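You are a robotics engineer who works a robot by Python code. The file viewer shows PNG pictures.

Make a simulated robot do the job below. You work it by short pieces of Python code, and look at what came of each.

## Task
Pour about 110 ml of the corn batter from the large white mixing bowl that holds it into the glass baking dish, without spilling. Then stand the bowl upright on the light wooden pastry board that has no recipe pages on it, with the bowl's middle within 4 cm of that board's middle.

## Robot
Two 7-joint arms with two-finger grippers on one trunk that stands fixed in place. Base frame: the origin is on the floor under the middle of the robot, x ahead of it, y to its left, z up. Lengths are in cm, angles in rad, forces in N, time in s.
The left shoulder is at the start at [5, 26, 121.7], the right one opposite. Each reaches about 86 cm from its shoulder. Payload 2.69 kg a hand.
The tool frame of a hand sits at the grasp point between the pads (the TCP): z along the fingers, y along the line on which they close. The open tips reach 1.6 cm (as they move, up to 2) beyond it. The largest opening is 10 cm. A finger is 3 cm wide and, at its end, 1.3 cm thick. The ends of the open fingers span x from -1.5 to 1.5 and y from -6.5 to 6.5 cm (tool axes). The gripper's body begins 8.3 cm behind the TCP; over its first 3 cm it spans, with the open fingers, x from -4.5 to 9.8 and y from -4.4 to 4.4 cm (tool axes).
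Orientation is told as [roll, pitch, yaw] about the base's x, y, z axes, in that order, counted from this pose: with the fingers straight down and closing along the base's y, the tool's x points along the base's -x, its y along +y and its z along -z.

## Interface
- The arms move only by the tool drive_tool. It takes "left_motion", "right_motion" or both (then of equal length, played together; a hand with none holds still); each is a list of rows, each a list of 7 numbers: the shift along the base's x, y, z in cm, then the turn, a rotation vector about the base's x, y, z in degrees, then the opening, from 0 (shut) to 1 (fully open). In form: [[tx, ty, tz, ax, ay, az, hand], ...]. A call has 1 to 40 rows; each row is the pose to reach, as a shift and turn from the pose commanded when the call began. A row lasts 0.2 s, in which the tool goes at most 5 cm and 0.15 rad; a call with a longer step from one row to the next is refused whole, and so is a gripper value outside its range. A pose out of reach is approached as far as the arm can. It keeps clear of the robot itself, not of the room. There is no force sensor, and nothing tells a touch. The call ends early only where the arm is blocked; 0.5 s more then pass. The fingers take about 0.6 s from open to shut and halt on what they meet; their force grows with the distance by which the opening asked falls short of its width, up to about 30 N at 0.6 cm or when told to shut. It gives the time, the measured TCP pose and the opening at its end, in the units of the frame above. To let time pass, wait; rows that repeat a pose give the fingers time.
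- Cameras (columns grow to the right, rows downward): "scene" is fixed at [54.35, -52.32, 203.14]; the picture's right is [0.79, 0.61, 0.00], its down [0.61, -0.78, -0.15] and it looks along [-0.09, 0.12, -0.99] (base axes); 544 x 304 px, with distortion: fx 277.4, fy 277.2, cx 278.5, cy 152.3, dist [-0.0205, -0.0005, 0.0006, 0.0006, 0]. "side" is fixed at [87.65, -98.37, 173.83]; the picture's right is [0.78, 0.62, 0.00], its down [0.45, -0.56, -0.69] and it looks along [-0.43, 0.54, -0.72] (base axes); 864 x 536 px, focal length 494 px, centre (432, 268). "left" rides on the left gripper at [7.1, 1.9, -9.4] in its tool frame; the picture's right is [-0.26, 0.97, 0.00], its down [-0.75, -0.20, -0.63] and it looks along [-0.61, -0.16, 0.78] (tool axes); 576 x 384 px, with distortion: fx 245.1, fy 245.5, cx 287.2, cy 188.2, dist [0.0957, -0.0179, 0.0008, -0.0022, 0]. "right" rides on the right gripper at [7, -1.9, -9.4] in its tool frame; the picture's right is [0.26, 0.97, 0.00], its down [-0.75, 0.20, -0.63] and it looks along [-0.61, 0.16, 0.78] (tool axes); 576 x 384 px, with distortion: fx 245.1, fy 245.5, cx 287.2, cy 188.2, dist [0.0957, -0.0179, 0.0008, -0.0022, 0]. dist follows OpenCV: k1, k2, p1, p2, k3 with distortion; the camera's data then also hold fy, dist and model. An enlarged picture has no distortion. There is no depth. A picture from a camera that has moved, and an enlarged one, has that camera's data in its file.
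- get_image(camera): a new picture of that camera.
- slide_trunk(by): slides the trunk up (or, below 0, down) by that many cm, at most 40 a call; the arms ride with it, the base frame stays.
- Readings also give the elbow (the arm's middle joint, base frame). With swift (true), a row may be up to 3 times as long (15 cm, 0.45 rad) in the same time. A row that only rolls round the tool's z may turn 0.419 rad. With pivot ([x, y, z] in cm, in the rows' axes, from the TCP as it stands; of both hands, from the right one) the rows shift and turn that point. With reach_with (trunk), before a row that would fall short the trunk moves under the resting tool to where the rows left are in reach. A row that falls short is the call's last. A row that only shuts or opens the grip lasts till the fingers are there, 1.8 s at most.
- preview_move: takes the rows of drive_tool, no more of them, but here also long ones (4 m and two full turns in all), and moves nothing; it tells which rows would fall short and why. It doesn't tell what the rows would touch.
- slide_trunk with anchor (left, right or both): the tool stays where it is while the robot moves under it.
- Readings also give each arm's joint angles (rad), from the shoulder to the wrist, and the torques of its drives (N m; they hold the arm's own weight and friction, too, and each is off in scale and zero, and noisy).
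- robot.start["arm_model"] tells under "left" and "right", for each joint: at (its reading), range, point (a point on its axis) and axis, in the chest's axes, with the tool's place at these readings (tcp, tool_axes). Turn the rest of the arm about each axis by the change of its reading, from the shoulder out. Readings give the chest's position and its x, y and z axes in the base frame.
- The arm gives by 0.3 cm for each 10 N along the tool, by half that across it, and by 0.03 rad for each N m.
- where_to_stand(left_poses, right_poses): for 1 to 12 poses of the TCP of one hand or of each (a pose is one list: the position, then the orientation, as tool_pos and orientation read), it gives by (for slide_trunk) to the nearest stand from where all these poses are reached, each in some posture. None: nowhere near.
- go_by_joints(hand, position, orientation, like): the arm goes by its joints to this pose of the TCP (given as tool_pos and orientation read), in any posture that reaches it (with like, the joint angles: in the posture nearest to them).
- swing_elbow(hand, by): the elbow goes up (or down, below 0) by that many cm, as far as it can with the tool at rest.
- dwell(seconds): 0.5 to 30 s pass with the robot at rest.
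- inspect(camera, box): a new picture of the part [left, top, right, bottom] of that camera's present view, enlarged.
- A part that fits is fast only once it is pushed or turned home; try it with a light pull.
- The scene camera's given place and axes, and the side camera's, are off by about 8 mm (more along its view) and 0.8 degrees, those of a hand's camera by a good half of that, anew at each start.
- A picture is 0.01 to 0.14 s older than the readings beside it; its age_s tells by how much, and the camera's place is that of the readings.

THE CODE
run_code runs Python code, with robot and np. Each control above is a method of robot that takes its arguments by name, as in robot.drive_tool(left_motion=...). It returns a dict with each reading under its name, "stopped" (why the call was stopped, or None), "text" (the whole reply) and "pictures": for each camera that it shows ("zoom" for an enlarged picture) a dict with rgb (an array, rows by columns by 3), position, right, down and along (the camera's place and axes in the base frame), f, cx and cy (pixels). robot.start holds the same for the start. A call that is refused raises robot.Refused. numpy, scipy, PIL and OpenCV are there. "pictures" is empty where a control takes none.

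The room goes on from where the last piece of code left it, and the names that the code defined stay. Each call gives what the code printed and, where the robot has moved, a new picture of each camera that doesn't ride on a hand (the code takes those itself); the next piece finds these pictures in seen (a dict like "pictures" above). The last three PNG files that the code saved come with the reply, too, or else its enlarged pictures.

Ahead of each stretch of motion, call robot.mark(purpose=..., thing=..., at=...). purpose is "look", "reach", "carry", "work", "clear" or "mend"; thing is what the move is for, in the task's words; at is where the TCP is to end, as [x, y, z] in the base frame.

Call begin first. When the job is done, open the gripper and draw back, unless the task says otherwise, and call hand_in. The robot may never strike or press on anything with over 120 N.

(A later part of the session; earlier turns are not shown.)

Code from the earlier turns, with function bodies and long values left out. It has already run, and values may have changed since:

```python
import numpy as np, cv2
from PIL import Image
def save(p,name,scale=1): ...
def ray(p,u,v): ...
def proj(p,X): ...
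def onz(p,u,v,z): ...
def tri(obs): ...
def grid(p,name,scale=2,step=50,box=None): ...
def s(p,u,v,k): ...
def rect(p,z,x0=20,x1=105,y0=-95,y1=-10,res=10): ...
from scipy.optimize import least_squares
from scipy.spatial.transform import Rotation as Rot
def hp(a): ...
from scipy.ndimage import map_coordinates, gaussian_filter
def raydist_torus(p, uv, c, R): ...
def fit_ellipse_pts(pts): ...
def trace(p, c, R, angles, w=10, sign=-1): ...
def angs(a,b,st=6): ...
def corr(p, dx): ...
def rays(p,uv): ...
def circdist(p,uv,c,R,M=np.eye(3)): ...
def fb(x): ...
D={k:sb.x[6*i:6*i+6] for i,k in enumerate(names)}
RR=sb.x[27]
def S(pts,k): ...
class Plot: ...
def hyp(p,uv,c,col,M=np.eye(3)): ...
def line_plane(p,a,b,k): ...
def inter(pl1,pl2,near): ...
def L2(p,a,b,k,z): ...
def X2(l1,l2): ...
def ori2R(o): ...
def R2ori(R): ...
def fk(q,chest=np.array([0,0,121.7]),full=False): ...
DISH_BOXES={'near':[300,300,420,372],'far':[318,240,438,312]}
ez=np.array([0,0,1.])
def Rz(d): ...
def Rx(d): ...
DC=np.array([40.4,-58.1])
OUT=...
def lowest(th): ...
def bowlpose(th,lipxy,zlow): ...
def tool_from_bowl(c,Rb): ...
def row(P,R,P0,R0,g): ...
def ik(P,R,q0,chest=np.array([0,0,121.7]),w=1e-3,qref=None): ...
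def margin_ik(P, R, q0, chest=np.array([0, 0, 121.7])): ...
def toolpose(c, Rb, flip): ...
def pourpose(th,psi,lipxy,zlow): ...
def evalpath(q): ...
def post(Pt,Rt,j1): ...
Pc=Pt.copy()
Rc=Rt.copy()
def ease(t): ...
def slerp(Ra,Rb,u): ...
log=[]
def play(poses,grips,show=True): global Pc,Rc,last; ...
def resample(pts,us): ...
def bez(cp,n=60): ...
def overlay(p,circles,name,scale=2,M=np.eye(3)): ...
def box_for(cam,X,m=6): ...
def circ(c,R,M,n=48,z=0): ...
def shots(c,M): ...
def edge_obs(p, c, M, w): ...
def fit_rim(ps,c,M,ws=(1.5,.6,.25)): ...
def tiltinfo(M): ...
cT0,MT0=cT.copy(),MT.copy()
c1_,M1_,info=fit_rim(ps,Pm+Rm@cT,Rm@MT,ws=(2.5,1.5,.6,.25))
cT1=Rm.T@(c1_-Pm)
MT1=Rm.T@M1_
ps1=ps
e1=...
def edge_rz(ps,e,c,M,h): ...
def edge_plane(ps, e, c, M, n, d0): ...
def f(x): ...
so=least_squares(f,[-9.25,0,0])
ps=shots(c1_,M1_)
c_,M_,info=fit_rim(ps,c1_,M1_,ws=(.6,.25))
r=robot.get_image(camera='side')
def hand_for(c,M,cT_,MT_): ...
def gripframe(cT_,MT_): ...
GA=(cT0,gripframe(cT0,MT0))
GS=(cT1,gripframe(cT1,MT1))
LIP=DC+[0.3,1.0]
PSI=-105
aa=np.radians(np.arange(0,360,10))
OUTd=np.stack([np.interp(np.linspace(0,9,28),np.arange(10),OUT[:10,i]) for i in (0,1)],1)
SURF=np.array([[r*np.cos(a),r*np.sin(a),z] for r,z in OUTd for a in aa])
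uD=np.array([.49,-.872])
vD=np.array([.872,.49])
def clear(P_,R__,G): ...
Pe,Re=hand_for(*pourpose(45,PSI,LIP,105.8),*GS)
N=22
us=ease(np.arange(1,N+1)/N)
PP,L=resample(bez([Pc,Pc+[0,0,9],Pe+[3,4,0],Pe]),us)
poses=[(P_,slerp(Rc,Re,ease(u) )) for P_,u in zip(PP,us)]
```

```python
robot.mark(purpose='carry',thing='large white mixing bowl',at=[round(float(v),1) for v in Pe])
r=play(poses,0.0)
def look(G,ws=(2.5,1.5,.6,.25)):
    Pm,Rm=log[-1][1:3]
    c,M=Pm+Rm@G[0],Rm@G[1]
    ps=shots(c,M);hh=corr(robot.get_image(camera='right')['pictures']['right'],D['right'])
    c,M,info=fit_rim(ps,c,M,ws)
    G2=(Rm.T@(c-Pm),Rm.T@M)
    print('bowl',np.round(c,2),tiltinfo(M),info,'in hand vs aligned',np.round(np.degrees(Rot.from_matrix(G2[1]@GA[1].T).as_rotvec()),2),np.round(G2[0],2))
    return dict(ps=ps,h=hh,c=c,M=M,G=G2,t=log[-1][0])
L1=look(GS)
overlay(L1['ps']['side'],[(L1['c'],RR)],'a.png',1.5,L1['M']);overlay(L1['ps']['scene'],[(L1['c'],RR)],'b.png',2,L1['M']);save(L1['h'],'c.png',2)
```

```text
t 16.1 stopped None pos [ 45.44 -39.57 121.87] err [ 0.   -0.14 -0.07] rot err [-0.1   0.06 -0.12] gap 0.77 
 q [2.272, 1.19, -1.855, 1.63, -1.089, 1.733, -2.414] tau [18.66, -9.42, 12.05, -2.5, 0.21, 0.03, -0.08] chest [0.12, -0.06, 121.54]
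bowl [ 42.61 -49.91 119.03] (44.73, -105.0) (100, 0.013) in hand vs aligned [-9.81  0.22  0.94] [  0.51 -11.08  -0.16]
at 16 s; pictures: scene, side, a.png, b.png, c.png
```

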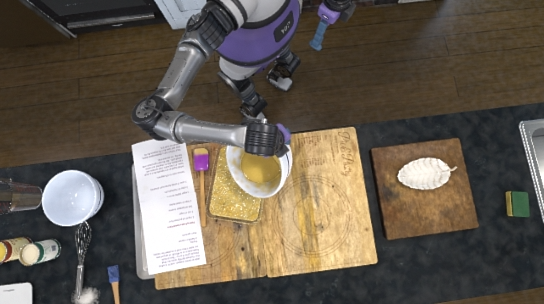

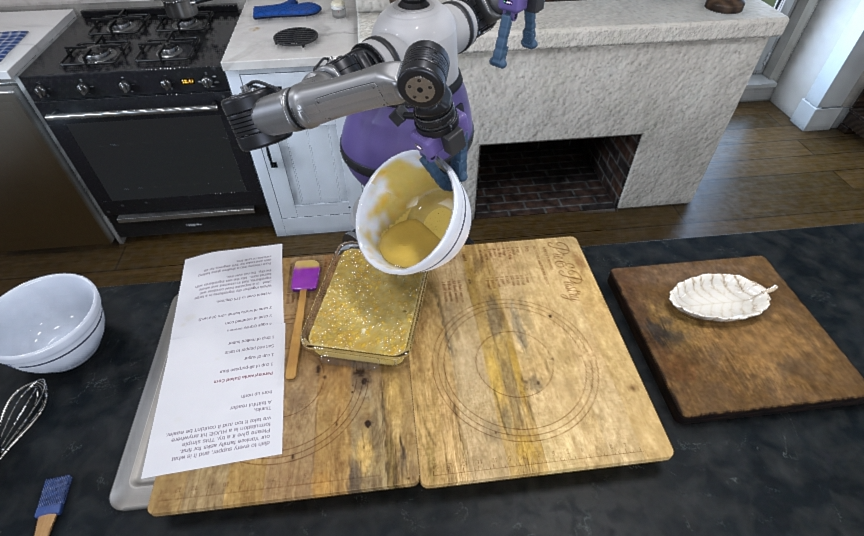

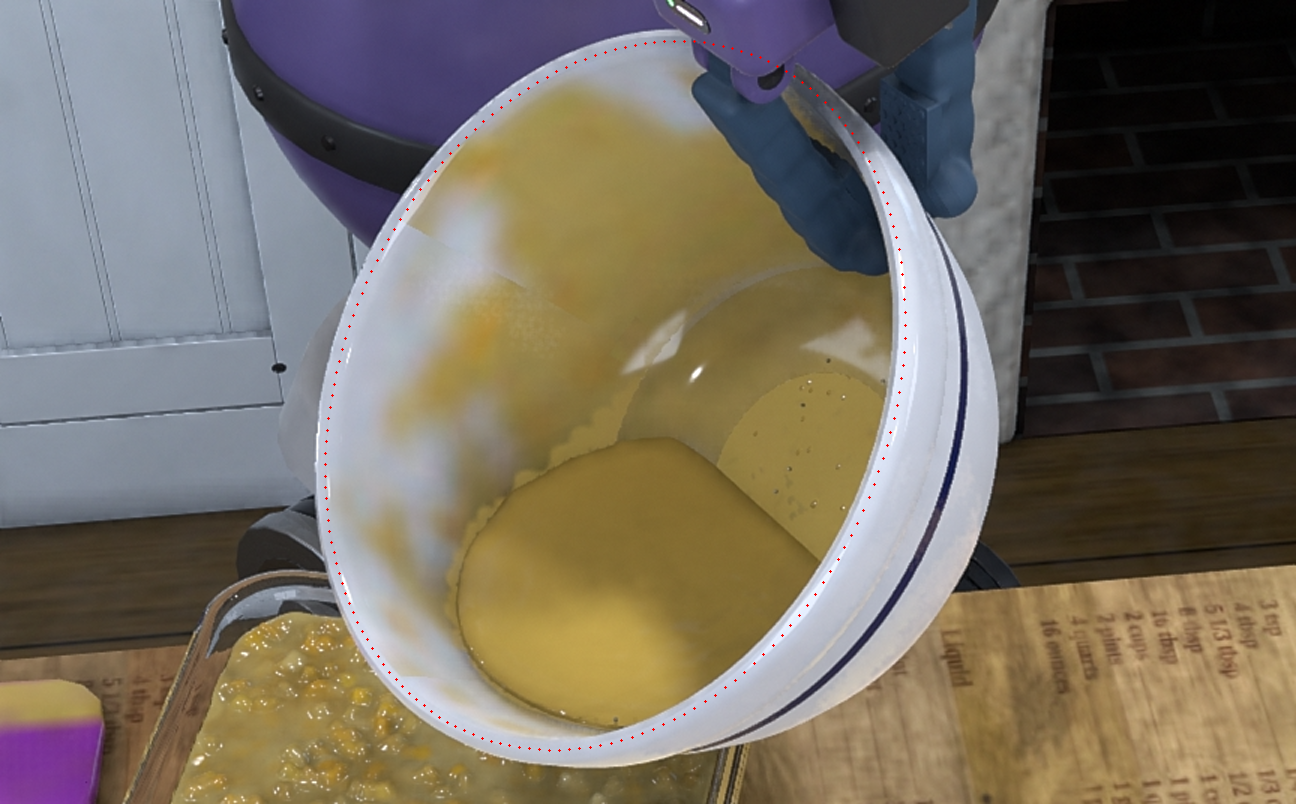

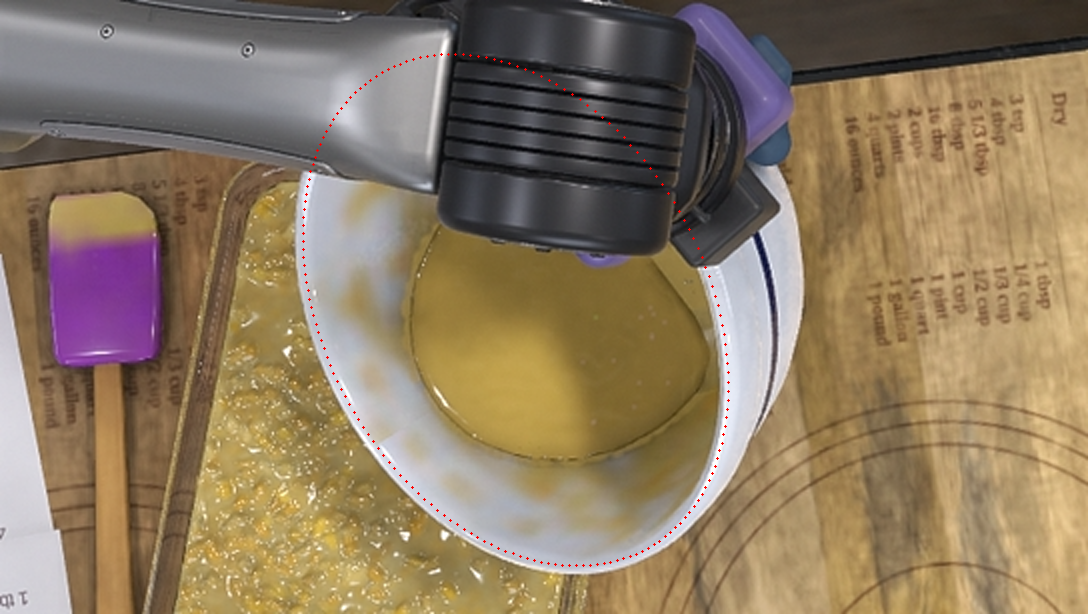

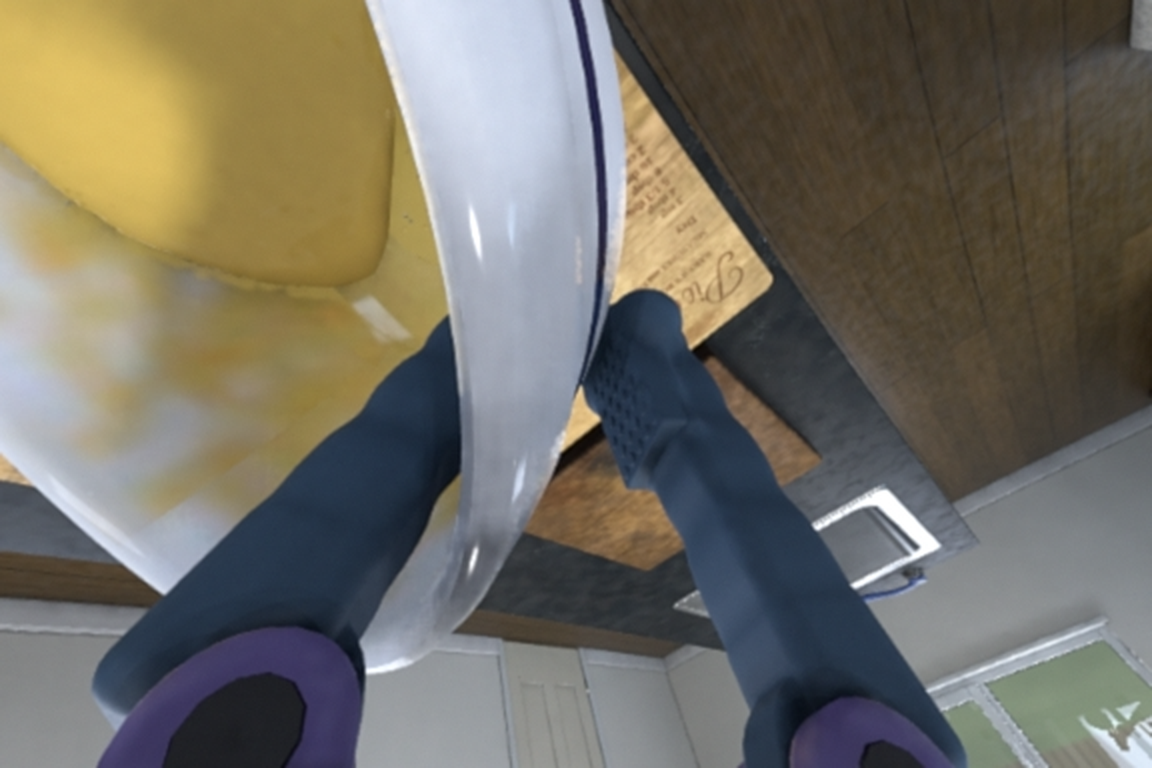

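```python
def poolshots(c,M):
    X=np.vstack([c+M@np.array(v) for v in [(0,-10.5,0),(6,-8.5,0),(-6,-8.5,0),(7.5,-4,-6),(-7.5,-4,-6),(5,-1,-11),(-5,-1,-11)]])
    out={k:corr(robot.inspect(camera=k,box=box_for(k,X,2))['pictures']['zoom'],D[k]) for k in ('side','scene')}
    out['right']=corr(robot.inspect(camera='right',box=[0,0,270,180])['pictures']['zoom'],D['right'])
    return out
pp1=poolshots(L1['c'],L1['M'])
grid(pp1['side'],'a.png',1.5,50);grid(pp1['scene'],'b.png',2.4,25);grid(pp1['right'],'c.png',2,50)
print([ (k,p['age_s']) for k,p in pp1.items()])
```

```text
[('side', 0.088), ('scene', 0.097), ('right', 0.027)]
at 18 s; pictures: a.png, b.png, c.png
```

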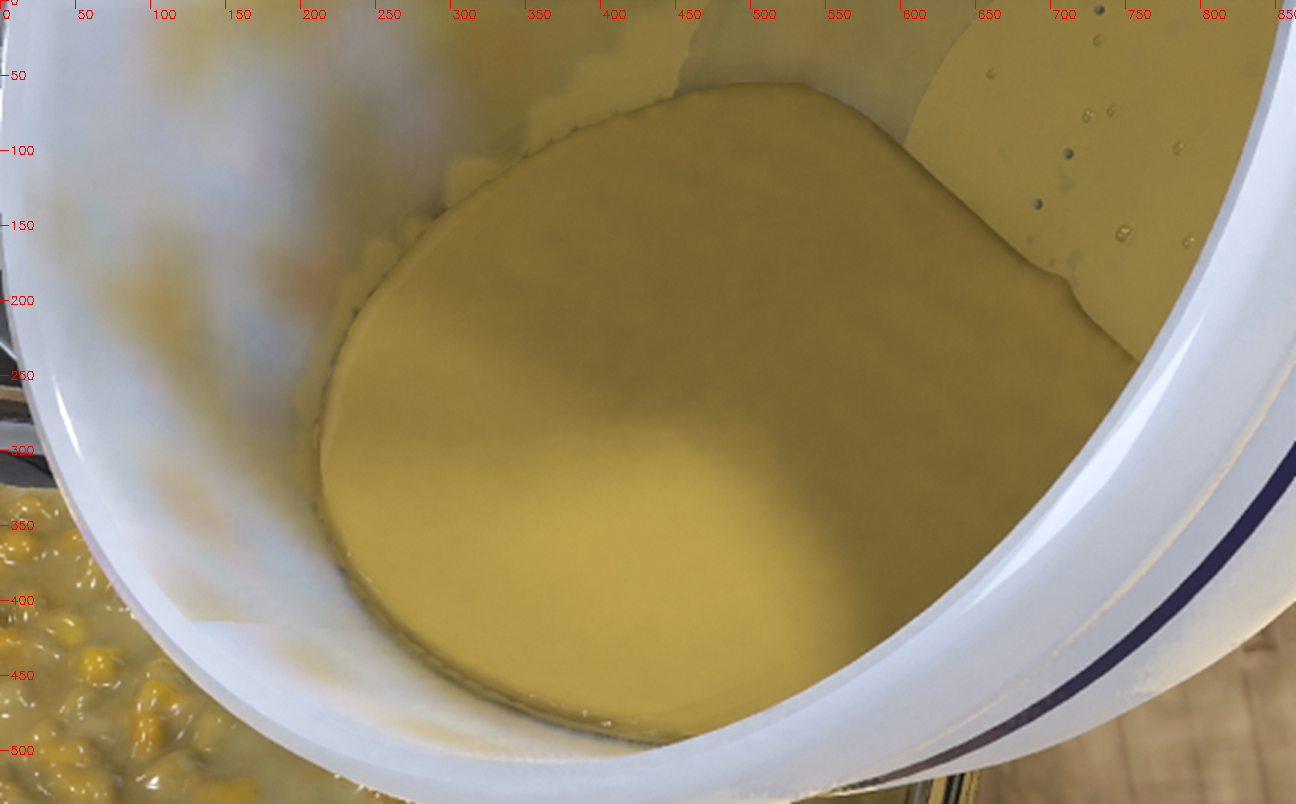

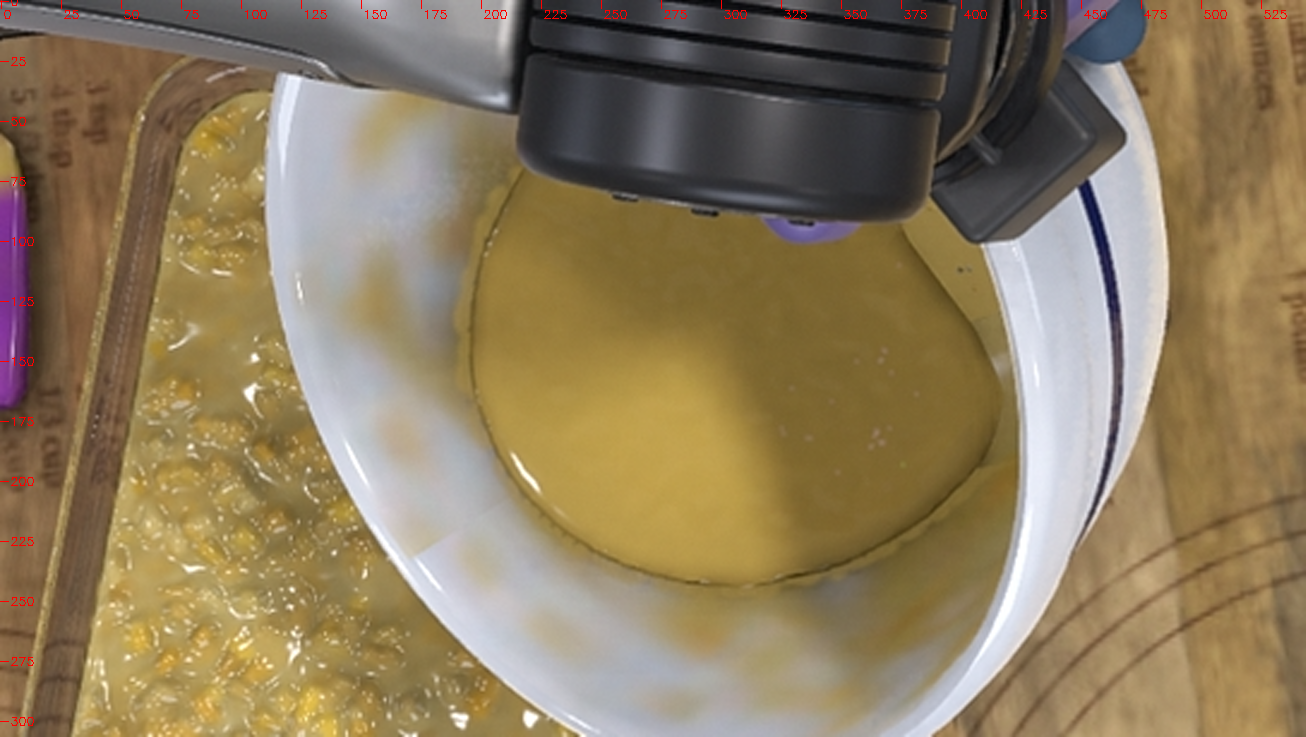

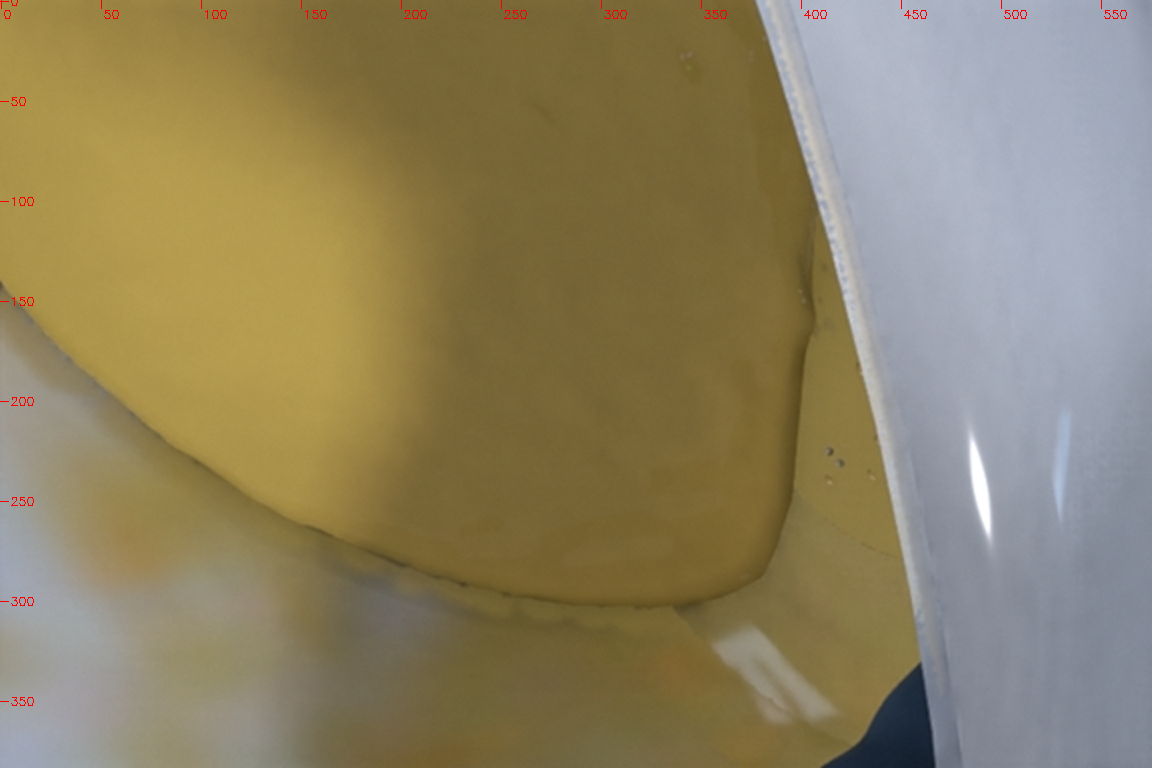

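```python
L1b=look(L1['G'],(.6,.25))
e2={'side':S([(650,743),(560,722),(480,692),(410,645),(355,585),(327,520),(320,460),(330,380),(358,312),(405,248),(445,210),(500,172),(560,137),(620,113),(680,93),(740,83),(800,85),(850,104),(900,143),(960,197),(1020,253),(1100,328),(1135,358)],1.5),
 'scene':S([(520,175),(492,230),(476,290),(472,350),(481,410),(505,467),(545,515),(600,555),(670,578),(740,585),(810,574),(880,547),(940,502),(980,463),(997,420),(997,380),(975,325),(940,275),(905,232)],2.4),
 'right':S([(5,290),(70,360),(160,436),(250,498),(330,535),(400,563),(500,592),(600,605),(680,605),(730,592),(765,573),(782,535),(793,490),(800,400)],2)}
c,M=L1b['c'],L1b['M']
def edge_w(ps,e,c,M,x):
    # world plane z = h + sx*(X-c_x) + sy*(Y-c_y)
    n=np.array([-x[1],-x[2],1]);d0=x[0]-c[2];return edge_plane(ps,e,c,M,M.T@n,d0)
def polar(rz):
    return np.arctan2(-(rz[:,1]+2),rz[:,0]),np.hypot(rz[:,0],rz[:,1]+2)
from scipy.interpolate import CubicSpline
kn=np.radians([0,15,30,42,52,62,72,85])
def f(x,keys,free):
    xx=np.r_[x[0],x[1:3]*free]
    E=edge_w(pp1,{k:e2[k] for k in keys},c,M,xx);rz=np.vstack(list(E.values()));a,rho=polar(rz)
    sp=CubicSpline(kn,x[3:],bc_type='natural')
    a0,r0=polar(np.array([[7.13,-9.25]]))
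    return np.r_[rho-sp(a),1*(sp(a0)-r0),.01*x[1:3],.05*np.diff(x[3:],2)]
for keys in (['side','scene'],['side','scene','right']):
  for free in (0,1):
    so=least_squares(f,np.r_[109,0,0,np.full(len(kn),10.)],args=(keys,free));print(keys,free,np.round(so.x,3),np.degrees(so.x[1:3]),np.std(so.fun))
    if keys==['side','scene'] and free==1: sA=so.x
pl=Plot(0,12.5,-13,1)
pl.line(OUT[:,0],OUT[:,1],(0,0,0));pl.dots(7.13,-9.25,(0,160,0),6);t=np.linspace(0,6.3,30);pl.line(RR+.34*np.cos(t),.34*np.sin(t),(0,0,0))
for k,v in edge_w(pp1,e2,c,M,sA[:3]).items(): pl.dots(v[:,0],v[:,1],{'side':(255,0,0),'scene':(0,0,255),'right':(200,150,0)}[k])
pl.save('a.png');overlay(L1b['ps']['side'],[(c,RR)],'b.png',1.5,M)
```

```text
bowl [ 42.62 -49.92 119.04] (44.76, -105.0) (101, 0.009) in hand vs aligned [-9.84  0.19  0.95] [  0.5  -11.08  -0.17]
['side', 'scene'] 0 [110.138  -0.     -0.      9.694   9.572   9.857  10.176  10.461  10.169
   9.508   9.038] [-1.23827586e-17 -8.39833267e-19] 0.04173011953085327
['side', 'scene'] 1 [1.10065e+02 1.00000e-02 3.20000e-02 9.85100e+00 9.70000e+00 9.91000e+00
 1.01430e+01 1.03410e+01 1.00060e+01 9.34100e+00 8.90500e+00] [0.58756784 1.83190025] 0.025570831554698262
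['side', 'scene', 'right'] 0 [110.071  -0.     -0.      9.76    9.582   9.854  10.18   10.473  10.199
   9.558   9.113] [-7.67013593e-18 -4.10621464e-18] 0.08201123670741248
['side', 'scene', 'right'] 1 [ 1.09938e+02 -4.00000e-03  3.00000e-02  9.91800e+00  9.77100e+00
  9.96700e+00  1.02100e+01  1.04480e+01  1.01490e+01  9.51400e+00
  9.04800e+00] [-0.2309492   1.71846783] 0.044688120913765145
at 18 s; pictures: a.png, b.png
```

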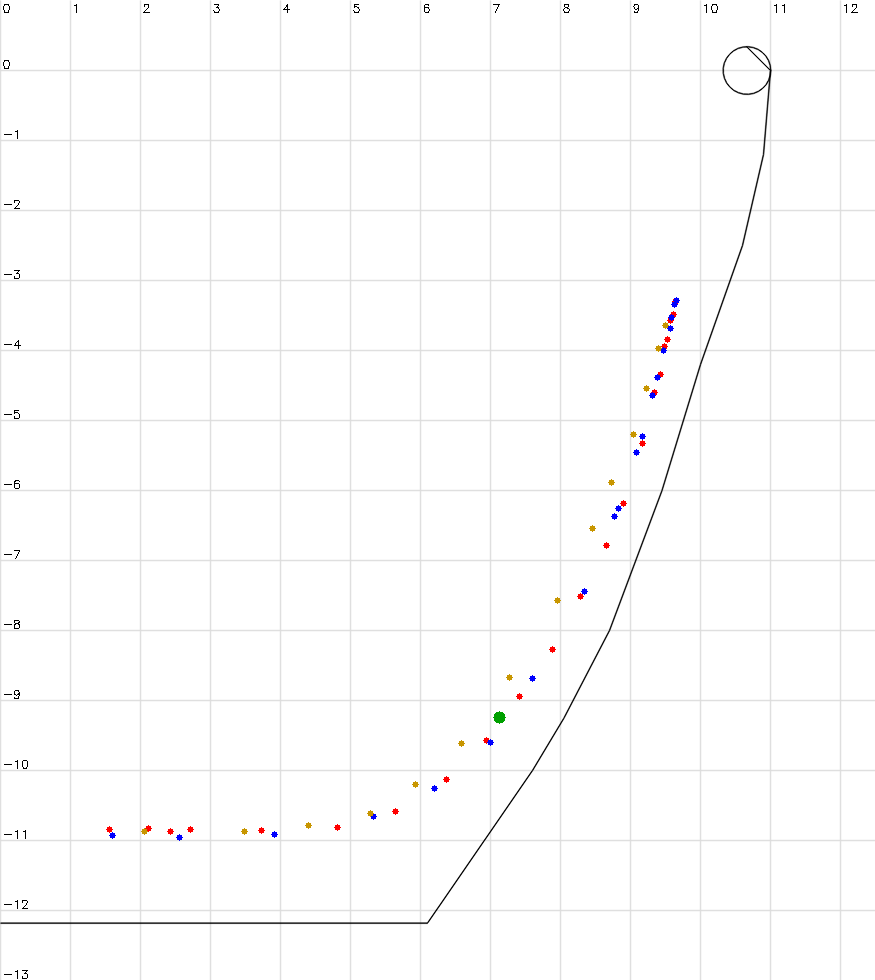

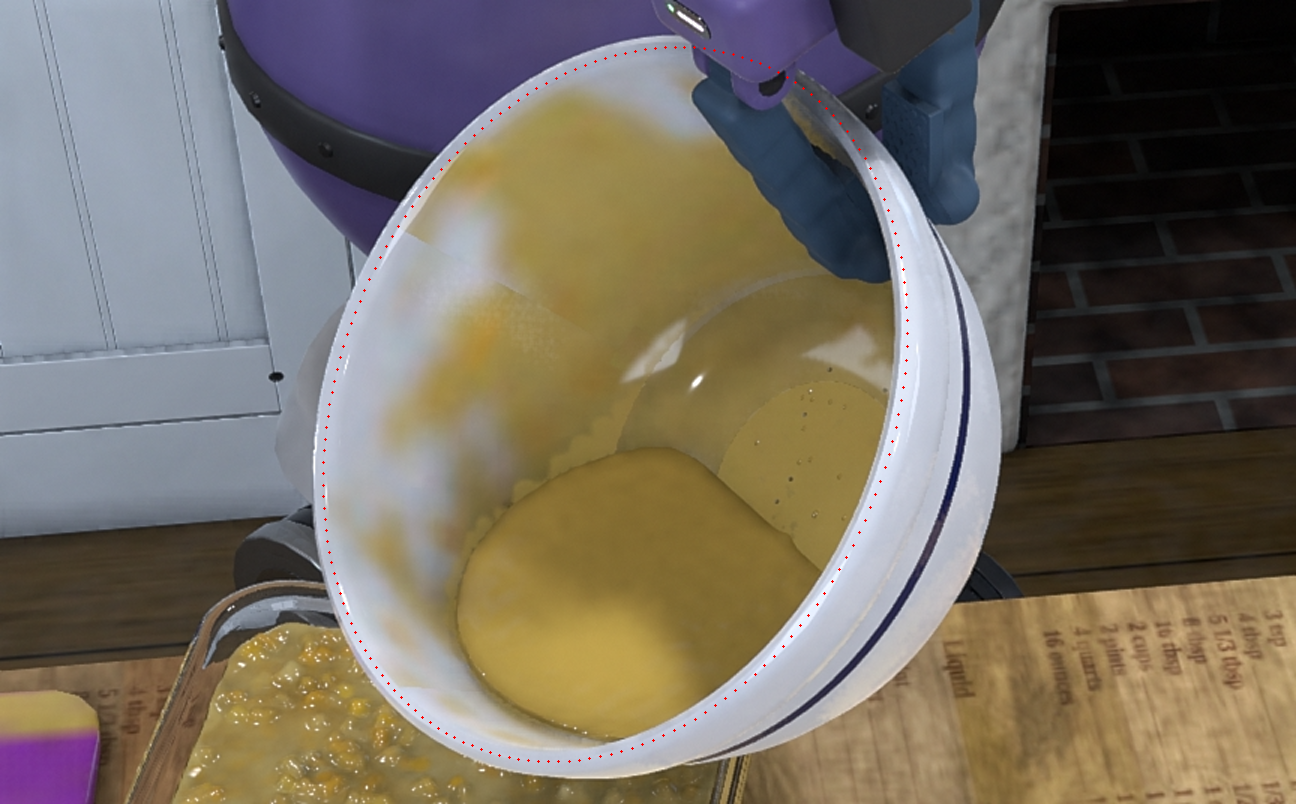

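```python
pp2=poolshots(L1b['c'],L1b['M'])
from scipy.ndimage import gaussian_filter1d
def dense(uv,n):
    uv=np.array(uv);L=np.r_[0,np.cumsum(np.linalg.norm(np.diff(uv,axis=0),axis=1))]
    sp=CubicSpline(L,uv);t=np.linspace(0,L[-1],n);d=sp(t,1);d/=np.linalg.norm(d,axis=1)[:,None]
    return sp(t),np.stack([d[:,1],-d[:,0]],1)
def darkline(p,uv,n,w):
    g=gaussian_filter(p['rgb'][...,:2].mean(2).astype(float),.8);Q,Nn=dense(uv,n);ts=np.arange(-w-4,w+4,.25)
    A=np.array([map_coordinates(g,[q[1]+ts*m[1],q[0]+ts*m[0]],order=1,mode='nearest') for q,m in zip(Q,Nn)])
    A=gaussian_filter1d(A,1.2,axis=0);B=gaussian_filter1d(A,4,axis=1,order=2);B[:,abs(ts)>w]=-9
    i=B.argmax(1);return Q+Nn*ts[i][:,None]
def transfer(pa,pb,uv):
    o,d=rays(pa,uv);return proj(pb,o+d*50)
e3={k:darkline(pp2[k],transfer(pp1[k],pp2[k],e2[k]),70,8 if k!='scene' else 5) for k in e2}
for k,nm,sc in (('side','a.png',1.5),('scene','b.png',2.4)):
    im=cv2.resize(pp2[k]['rgb'],None,fx=sc,fy=sc,interpolation=cv2.INTER_CUBIC)
    for u,v in e3[k]: cv2.circle(im,(int((u+.5)*sc),int((v+.5)*sc)),2,(255,0,0),-1)
    Image.fromarray(im).save(nm)
def f(x,keys,free):
    xx=np.r_[x[0],x[1:3]*free]
    E=edge_w(pp2,{k:e3[k] for k in keys},c,M,xx);rz=np.vstack(list(E.values()));a,rho=polar(rz)
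    sp=CubicSpline(kn,x[3:],bc_type='natural')
    return np.r_[rho-sp(a),.01*x[1:3],.05*np.diff(x[3:],2)]
def profile(xs):
    sp=CubicSpline(kn,xs,bc_type='natural');a=np.radians(np.linspace(9,80,60));r=sp(a)*np.cos(a);z=-2-sp(a)*np.sin(a)
    pr=np.vstack([[10.66,.34],[10.42,.24],[10.32,0],[10.1,-1.4],np.stack([r,z],1),[0,z[-1]]]);pr[:,1]=np.minimum.accumulate(pr[:,1]-np.arange(len(pr))*1e-5);return pr
def vol(pr,n,d):
    # volume under the plane n.B=d (n: up, in the bowl's frame)
    zs=np.linspace(pr[-1,1],pr[0,1],1500);r=np.interp(zs,pr[::-1,1],pr[::-1,0]);s_=np.hypot(n[0],n[1])
    if s_<1e-6: return np.trapezoid(np.pi*r*r*(zs<d),zs)
    y=np.clip((d-n[2]*zs)/s_/np.maximum(r,1e-6),-1,1);return np.trapezoid(r*r*(np.pi/2+np.arcsin(y)+y*np.sqrt(1-y*y)),zs)
def held(pr,th,head=0):
    t=np.radians(th);n=np.array([0,np.sin(t),np.cos(t)]);d=(-pr[:4,0]*n[1]+pr[:4,1]*n[2]).max()+head;return vol(pr,n,d)
for free in (0,1):
    so=least_squares(f,np.r_[110,0,0,np.full(len(kn),10.)],args=(['side','scene'],free),loss='soft_l1',f_scale=.05);x=so.x
    pr=profile(x[3:]);n=M.T@np.array([-x[1],-x[2],1]);nn=np.linalg.norm(n)
    print(free,np.round(x,3),np.degrees(x[1:3]),np.std(so.fun),'V',vol(pr,n/nn,(x[0]-c[2])/nn),'upright',vol(pr,ez,-9.25),'r(-9.25)',np.interp(-9.25,pr[::-1,1],pr[::-1,0]))
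    print([(th,round(held(pr,th))) for th in range(52,80,2)])
    if free==0: PR0=pr
    else: PR1=pr
```

```text
0 [110.106   0.     -0.      9.673   9.596   9.862  10.202  10.512  10.173
   9.462   9.107] [ 1.86017880e-17 -7.41301761e-18] 0.04481546177561919 V 176.85321164219997 upright 236.1260773768635 r(-9.25) 7.32902524874126
[(52, 275), (54, 232), (56, 193), (58, 157), (60, 125), (62, 97), (64, 72), (66, 50), (68, 33), (70, 19), (72, 10), (74, 4), (76, 1), (78, 0)]
1 [1.10005e+02 6.00000e-03 3.20000e-02 9.86600e+00 9.75000e+00 9.92800e+00
 1.01850e+01 1.03990e+01 1.00190e+01 9.35000e+00 8.93700e+00] [0.36826293 1.83250467] 0.030949363126191013 V 168.1471206579855 upright 213.45483985069717 r(-9.25) 7.278057000808314
[(52, 277), (54, 234), (56, 196), (58, 161), (60, 129), (62, 101), (64, 76), (66, 55), (68, 38), (70, 24), (72, 14), (74, 7), (76, 3), (78, 1)]
at 18 s; pictures: a.png, b.png
```

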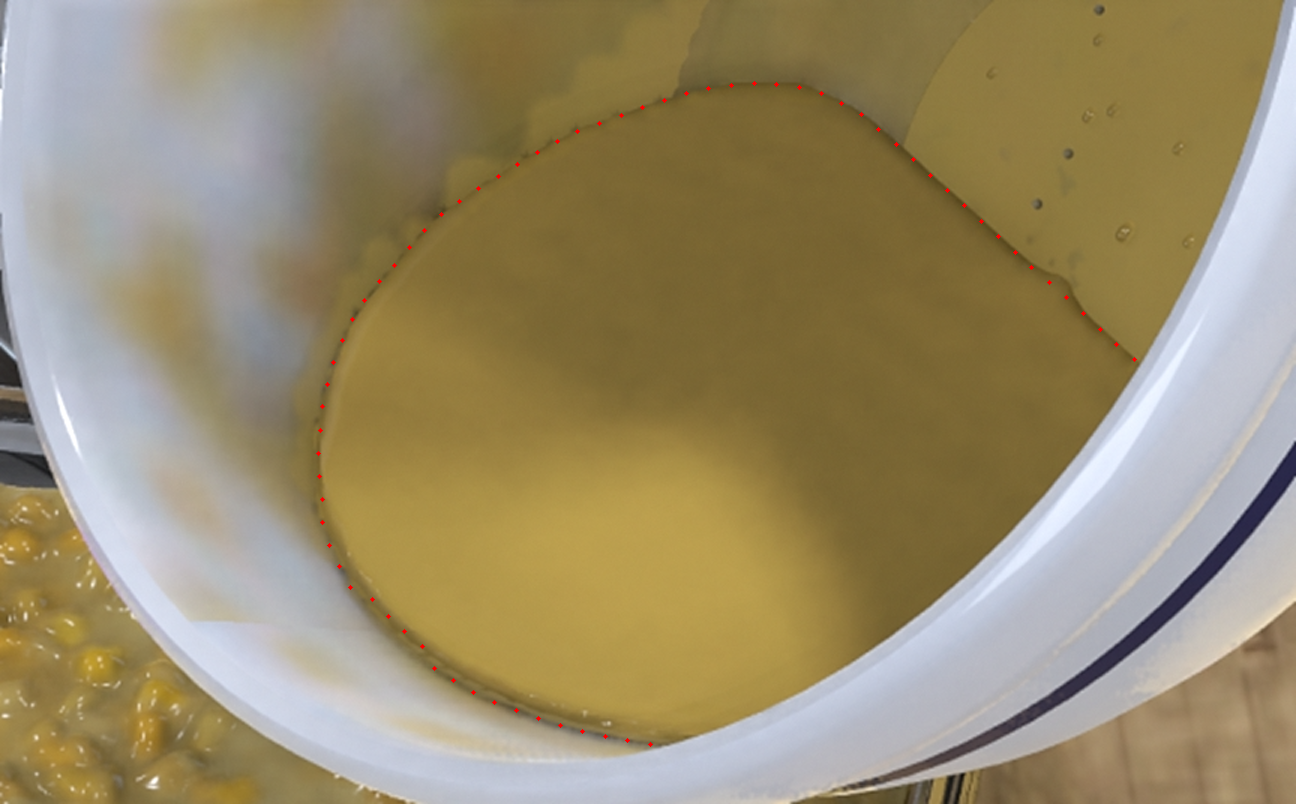

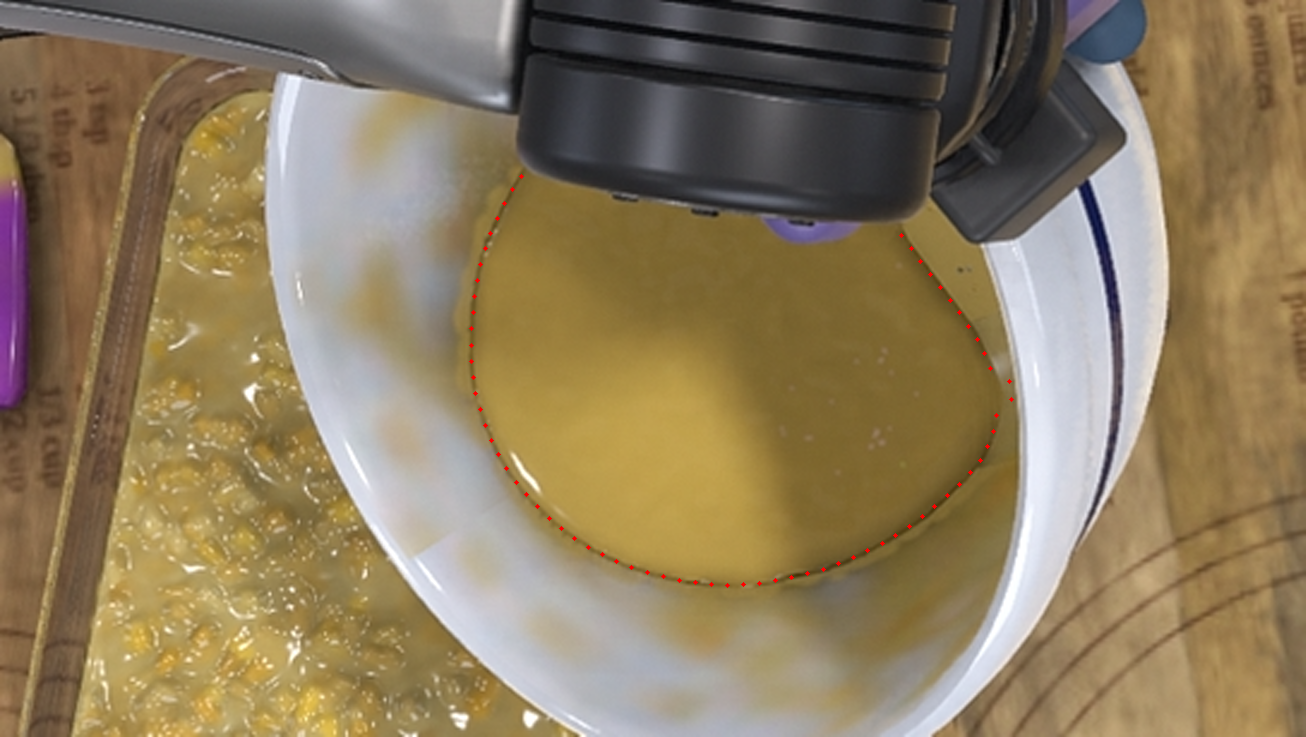

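```python
obsets=[dict(pp=pp2,e=e3,c=c,M=M)]
G=L1b['G'];G=(G[0],gripframe(*G))
TH=44.76
def tiltpath(th0,th1,N,G,z0=105.3,z1=105.3):
    # hand poses that turn the bowl about its lip; the start's offset fades out
    P0,R0=hand_for(*pourpose(th0,PSI,LIP,z0),*G);dP=Pc-P0;dR=Rot.from_matrix(Rc@R0.T).as_rotvec()
    out=[]
    for i in range(1,N+1):
        u=ease(i/N);P_,R__=hand_for(*pourpose(th0+(th1-th0)*u,PSI,LIP,z0+(z1-z0)*u),*G)
        out.append((P_+dP*(1-u),Rot.from_rotvec(dR*(1-u)).as_matrix()@R__))
    return out
poses=tiltpath(TH,55,10,G);print([clear(*p,G) for p in poses[::3]])
robot.mark(purpose='work',thing='pour the corn batter into the glass baking dish',at=[round(float(v),1) for v in poses[-1][0]])
r=play(poses,0.0)
L2=look(G,(1.5,.6,.25))
pp3=poolshots(L2['c'],L2['M'])
save(L2['ps']['side'],'a.png',1.5);grid(pp3['scene'],'b.png',2.4,25);grid(pp3['side'],'c.png',1.5,50)
```

```text
[(3.3, 106.1), (3.1, 105.9), (2.7, 105.5), (2.5, 105.3)]
t 20.9 stopped None pos [ 44.87 -41.49 121.98] err [-0.01 -0.    0.01] rot err [ 0.03  0.01 -0.07] gap 0.77 
 q [2.243, 1.299, -1.82, 1.6, -1.005, 1.688, -2.51] tau [17.24, -10.26, 12.52, -2.3, 0.93, -0.5, -0.14] chest [0.12, -0.07, 121.54]
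bowl [ 42.28 -51.26 117.25] (54.77, -104.9) (95, 0.013) in hand vs aligned [-9.58  0.38  1.06] [  0.46 -11.14  -0.17]
at 22 s; pictures: scene, side, a.png, b.png, c.png
```

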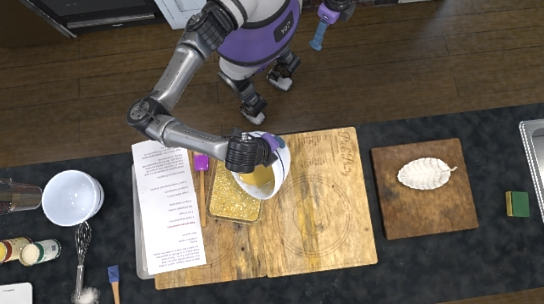

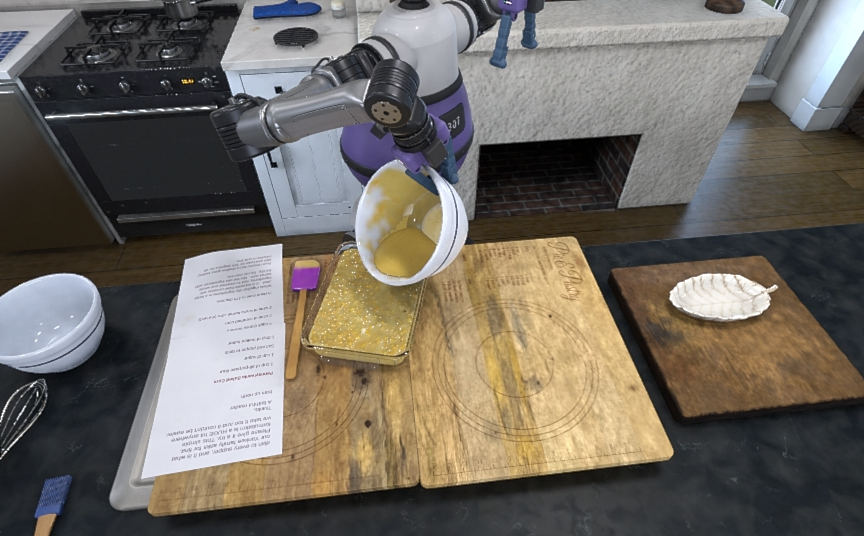

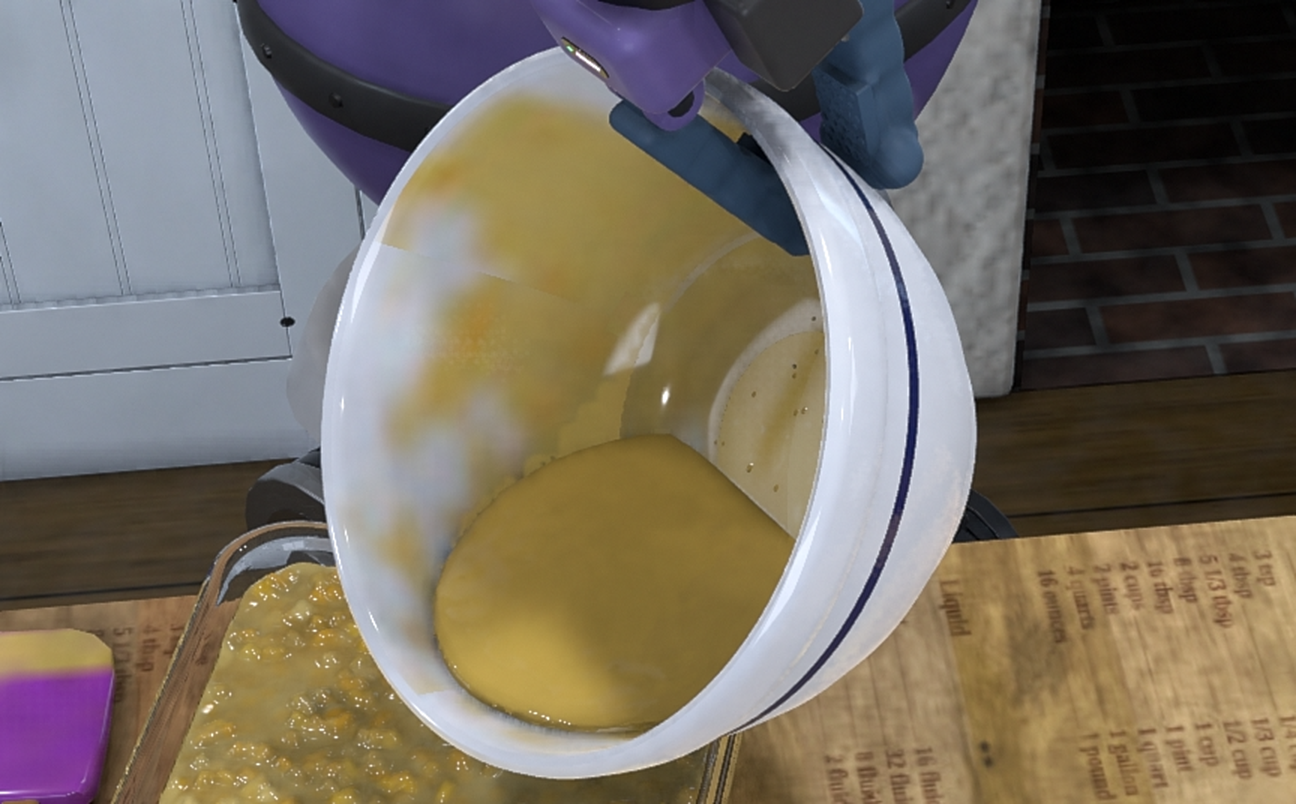

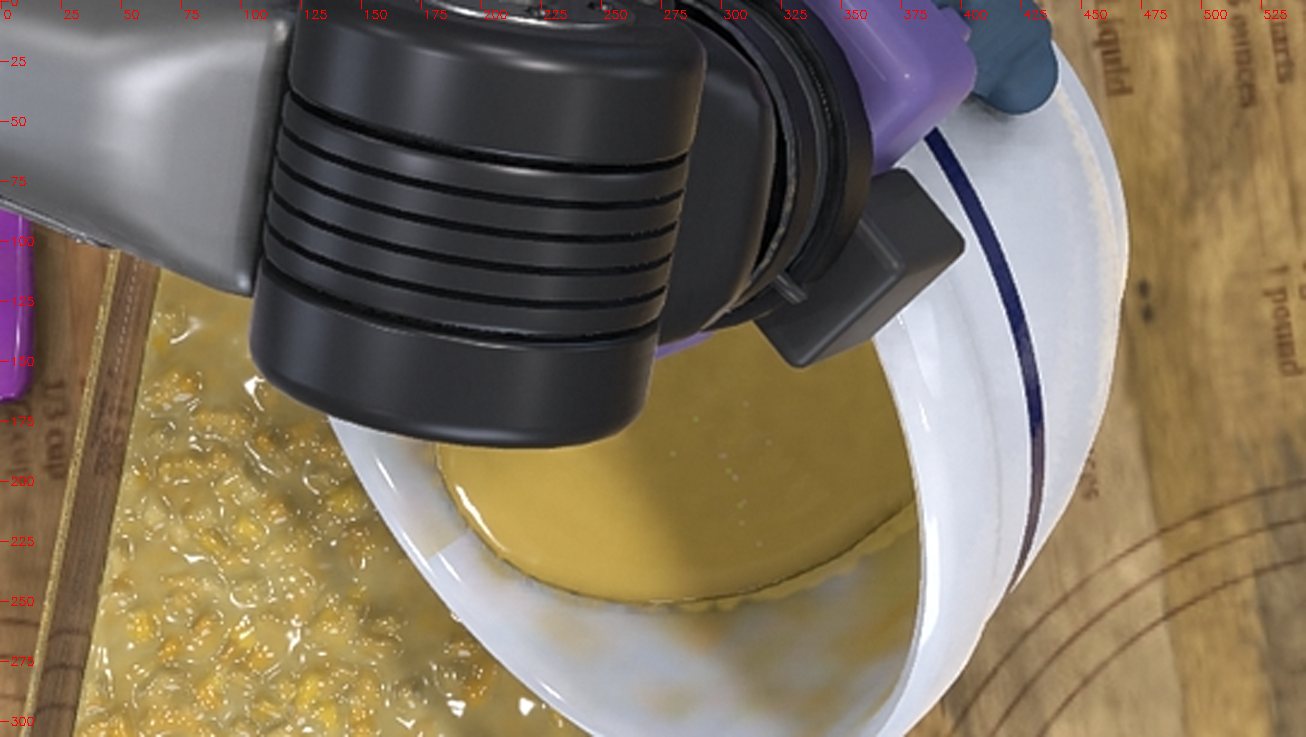

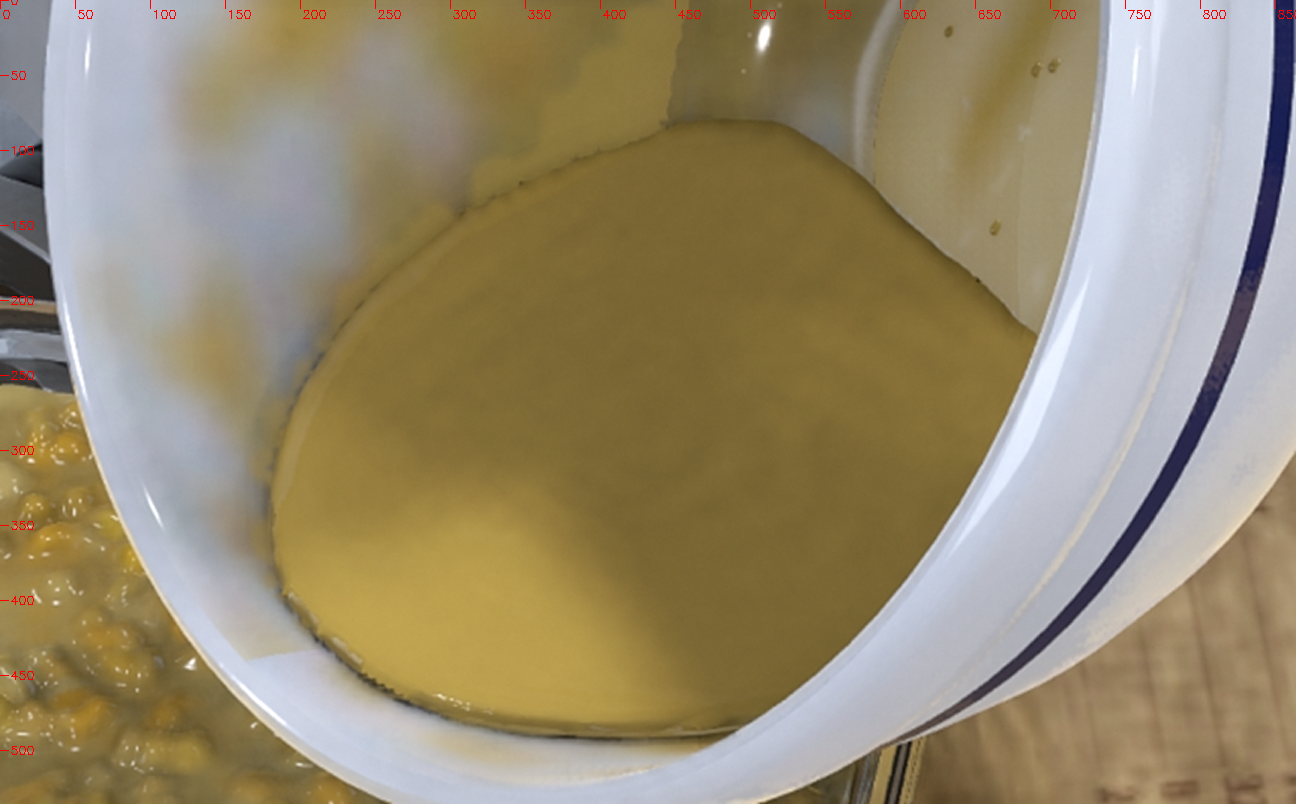

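```python
L2b=look(L2['G'],(.6,.25));pp4=poolshots(L2b['c'],L2b['M'])
e4={'side':S([(700,735),(600,740),(500,730),(420,708),(360,675),(305,625),(278,560),(272,490),(290,410),(330,345),(390,272),(460,215),(520,185),(590,155),(665,128),(720,119),(780,124),(830,152),(875,188),(910,222),(975,277),(1030,328)],1.5),
 'scene':S([(438,455),(450,492),(480,540),(530,575),(600,597),(680,603),(760,590),(830,560),(880,527),(912,502)],2.4)}
e5={k:darkline(pp4[k],transfer(pp3[k],pp4[k],e4[k]),70 if k=='side' else 35,7 if k!='scene' else 4) for k in e4}
obsets=[dict(pp=pp2,e={k:e3[k] for k in('side','scene')},c=L1b['c'],M=L1b['M']),dict(pp=pp4,e=e5,c=L2b['c'],M=L2b['M'])]
def draw(ob,keys=('side','scene')):
    for k,nm,sc in (('side','a.png',1.5),('scene','b.png',2.4),('right','c.png',2)):
        if k not in keys: continue
        im=cv2.resize(ob['pp'][k]['rgb'],None,fx=sc,fy=sc,interpolation=cv2.INTER_CUBIC)
        for u,v in ob['e'].get(k,[]): cv2.circle(im,(int((u+.5)*sc),int((v+.5)*sc)),2,(255,0,0),-1)
        Image.fromarray(im).save(nm)
draw(obsets[1])
kn=np.radians([-11,0,15,30,42,52,62,72,85])
def profile(xs):
    sp=CubicSpline(kn,xs,bc_type='natural');a=np.radians(np.linspace(-9,80,80));r=sp(a)*np.cos(a);z=-2-sp(a)*np.sin(a)
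    pr=np.vstack([[10.66,.34],[10.42,.24],[10.32,0],np.stack([r,z],1),[0,z[-1]]]);pr[:,1]=np.minimum.accumulate(pr[:,1]-np.arange(len(pr))*1e-5);return pr
def joint(obsets,free,wr=1.,show=True):
    K=len(kn)
    def f(x):
        sp=CubicSpline(kn,x[:K],bc_type='natural');out=[]
        for i,ob in enumerate(obsets):
            y=x[K+3*i:K+3*i+3];E=edge_w(ob['pp'],ob['e'],ob['c'],ob['M'],np.r_[y[0],y[1:]*free])
            a,rho=polar(np.vstack(list(E.values())));out+=[rho-sp(a),.01*y[1:]]
        a0,r0=polar(np.array([[10.32,0]]))
        return np.concatenate(out+[wr*(sp(a0)-r0),.05*np.diff(x[:K],2)])
    x0=np.r_[np.full(K,10.),np.concatenate([[ob['c'][2]-9,0,0] for ob in obsets])]
    so=least_squares(f,x0,loss='soft_l1',f_scale=.04);x=so.x;pr=profile(x[:K]);Vs=[]
    for i,ob in enumerate(obsets):
        y=x[K+3*i:K+3*i+3].copy();y[1:]*=free;n=ob['M'].T@np.array([-y[1],-y[2],1]);nn=np.linalg.norm(n)
        V=vol(pr,n/nn,(y[0]-ob['c'][2])/nn);Vs.append(V);ob['plane%d'%free]=y
        if show: print('  tilt',tiltinfo(ob['M'])[0],'h',round(y[0],2),'slope',np.round(np.degrees(y[1:]),2),'V',round(V,1))
    if show: print('free',free,'med res',round(float(np.median(abs(so.fun))),3),'upright',round(vol(pr,ez,-9.25)),[(th,round(held(pr,th))) for th in range(56,74,2)])
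    return pr,Vs
for free in (0,1): pr,Vs=joint(obsets,free)
pl=Plot(0,12.5,-13,1);pl.line(OUT[:,0],OUT[:,1],(0,0,0));pl.line(pr[:,0],pr[:,1],(0,160,0));pl.dots(7.13,-9.25,(0,160,0),6)
for ob,cols in zip(obsets,[((255,0,0),(0,0,255)),((255,150,0),(0,180,255))]):
    for (k,v),col in zip(edge_w(ob['pp'],ob['e'],ob['c'],ob['M'],ob['plane1']).items(),cols): pl.dots(v[:,0],v[:,1],col,2)
pl.save('c.png')
base2={k:robot.inspect(camera='side',box=b)['pictures']['zoom'] for k,b in DISH_BOXES.items()}
```

```text
bowl [ 42.31 -51.29 117.3 ] (54.76, -104.9) (96, 0.015) in hand vs aligned [-9.57  0.39  1.06] [  0.44 -11.14  -0.22]
  tilt 44.76 h 110.01 slope [0. 0.] V 182.2
  tilt 54.76 h 108.56 slope [0. 0.] V 178.0
free 0 med res 0.026 upright 267 [(56, 205), (58, 168), (60, 135), (62, 105), (64, 80), (66, 59), (68, 42), (70, 27), (72, 16)]
  tilt 44.76 h 110.0 slope [0.16 1.4 ] V 169.8
  tilt 54.76 h 108.49 slope [0.54 2.08] V 169.0
free 1 med res 0.019 upright 225 [(56, 198), (58, 162), (60, 130), (62, 102), (64, 77), (66, 55), (68, 38), (70, 24), (72, 14)]
at 23 s; pictures: a.png, b.png, c.png
```

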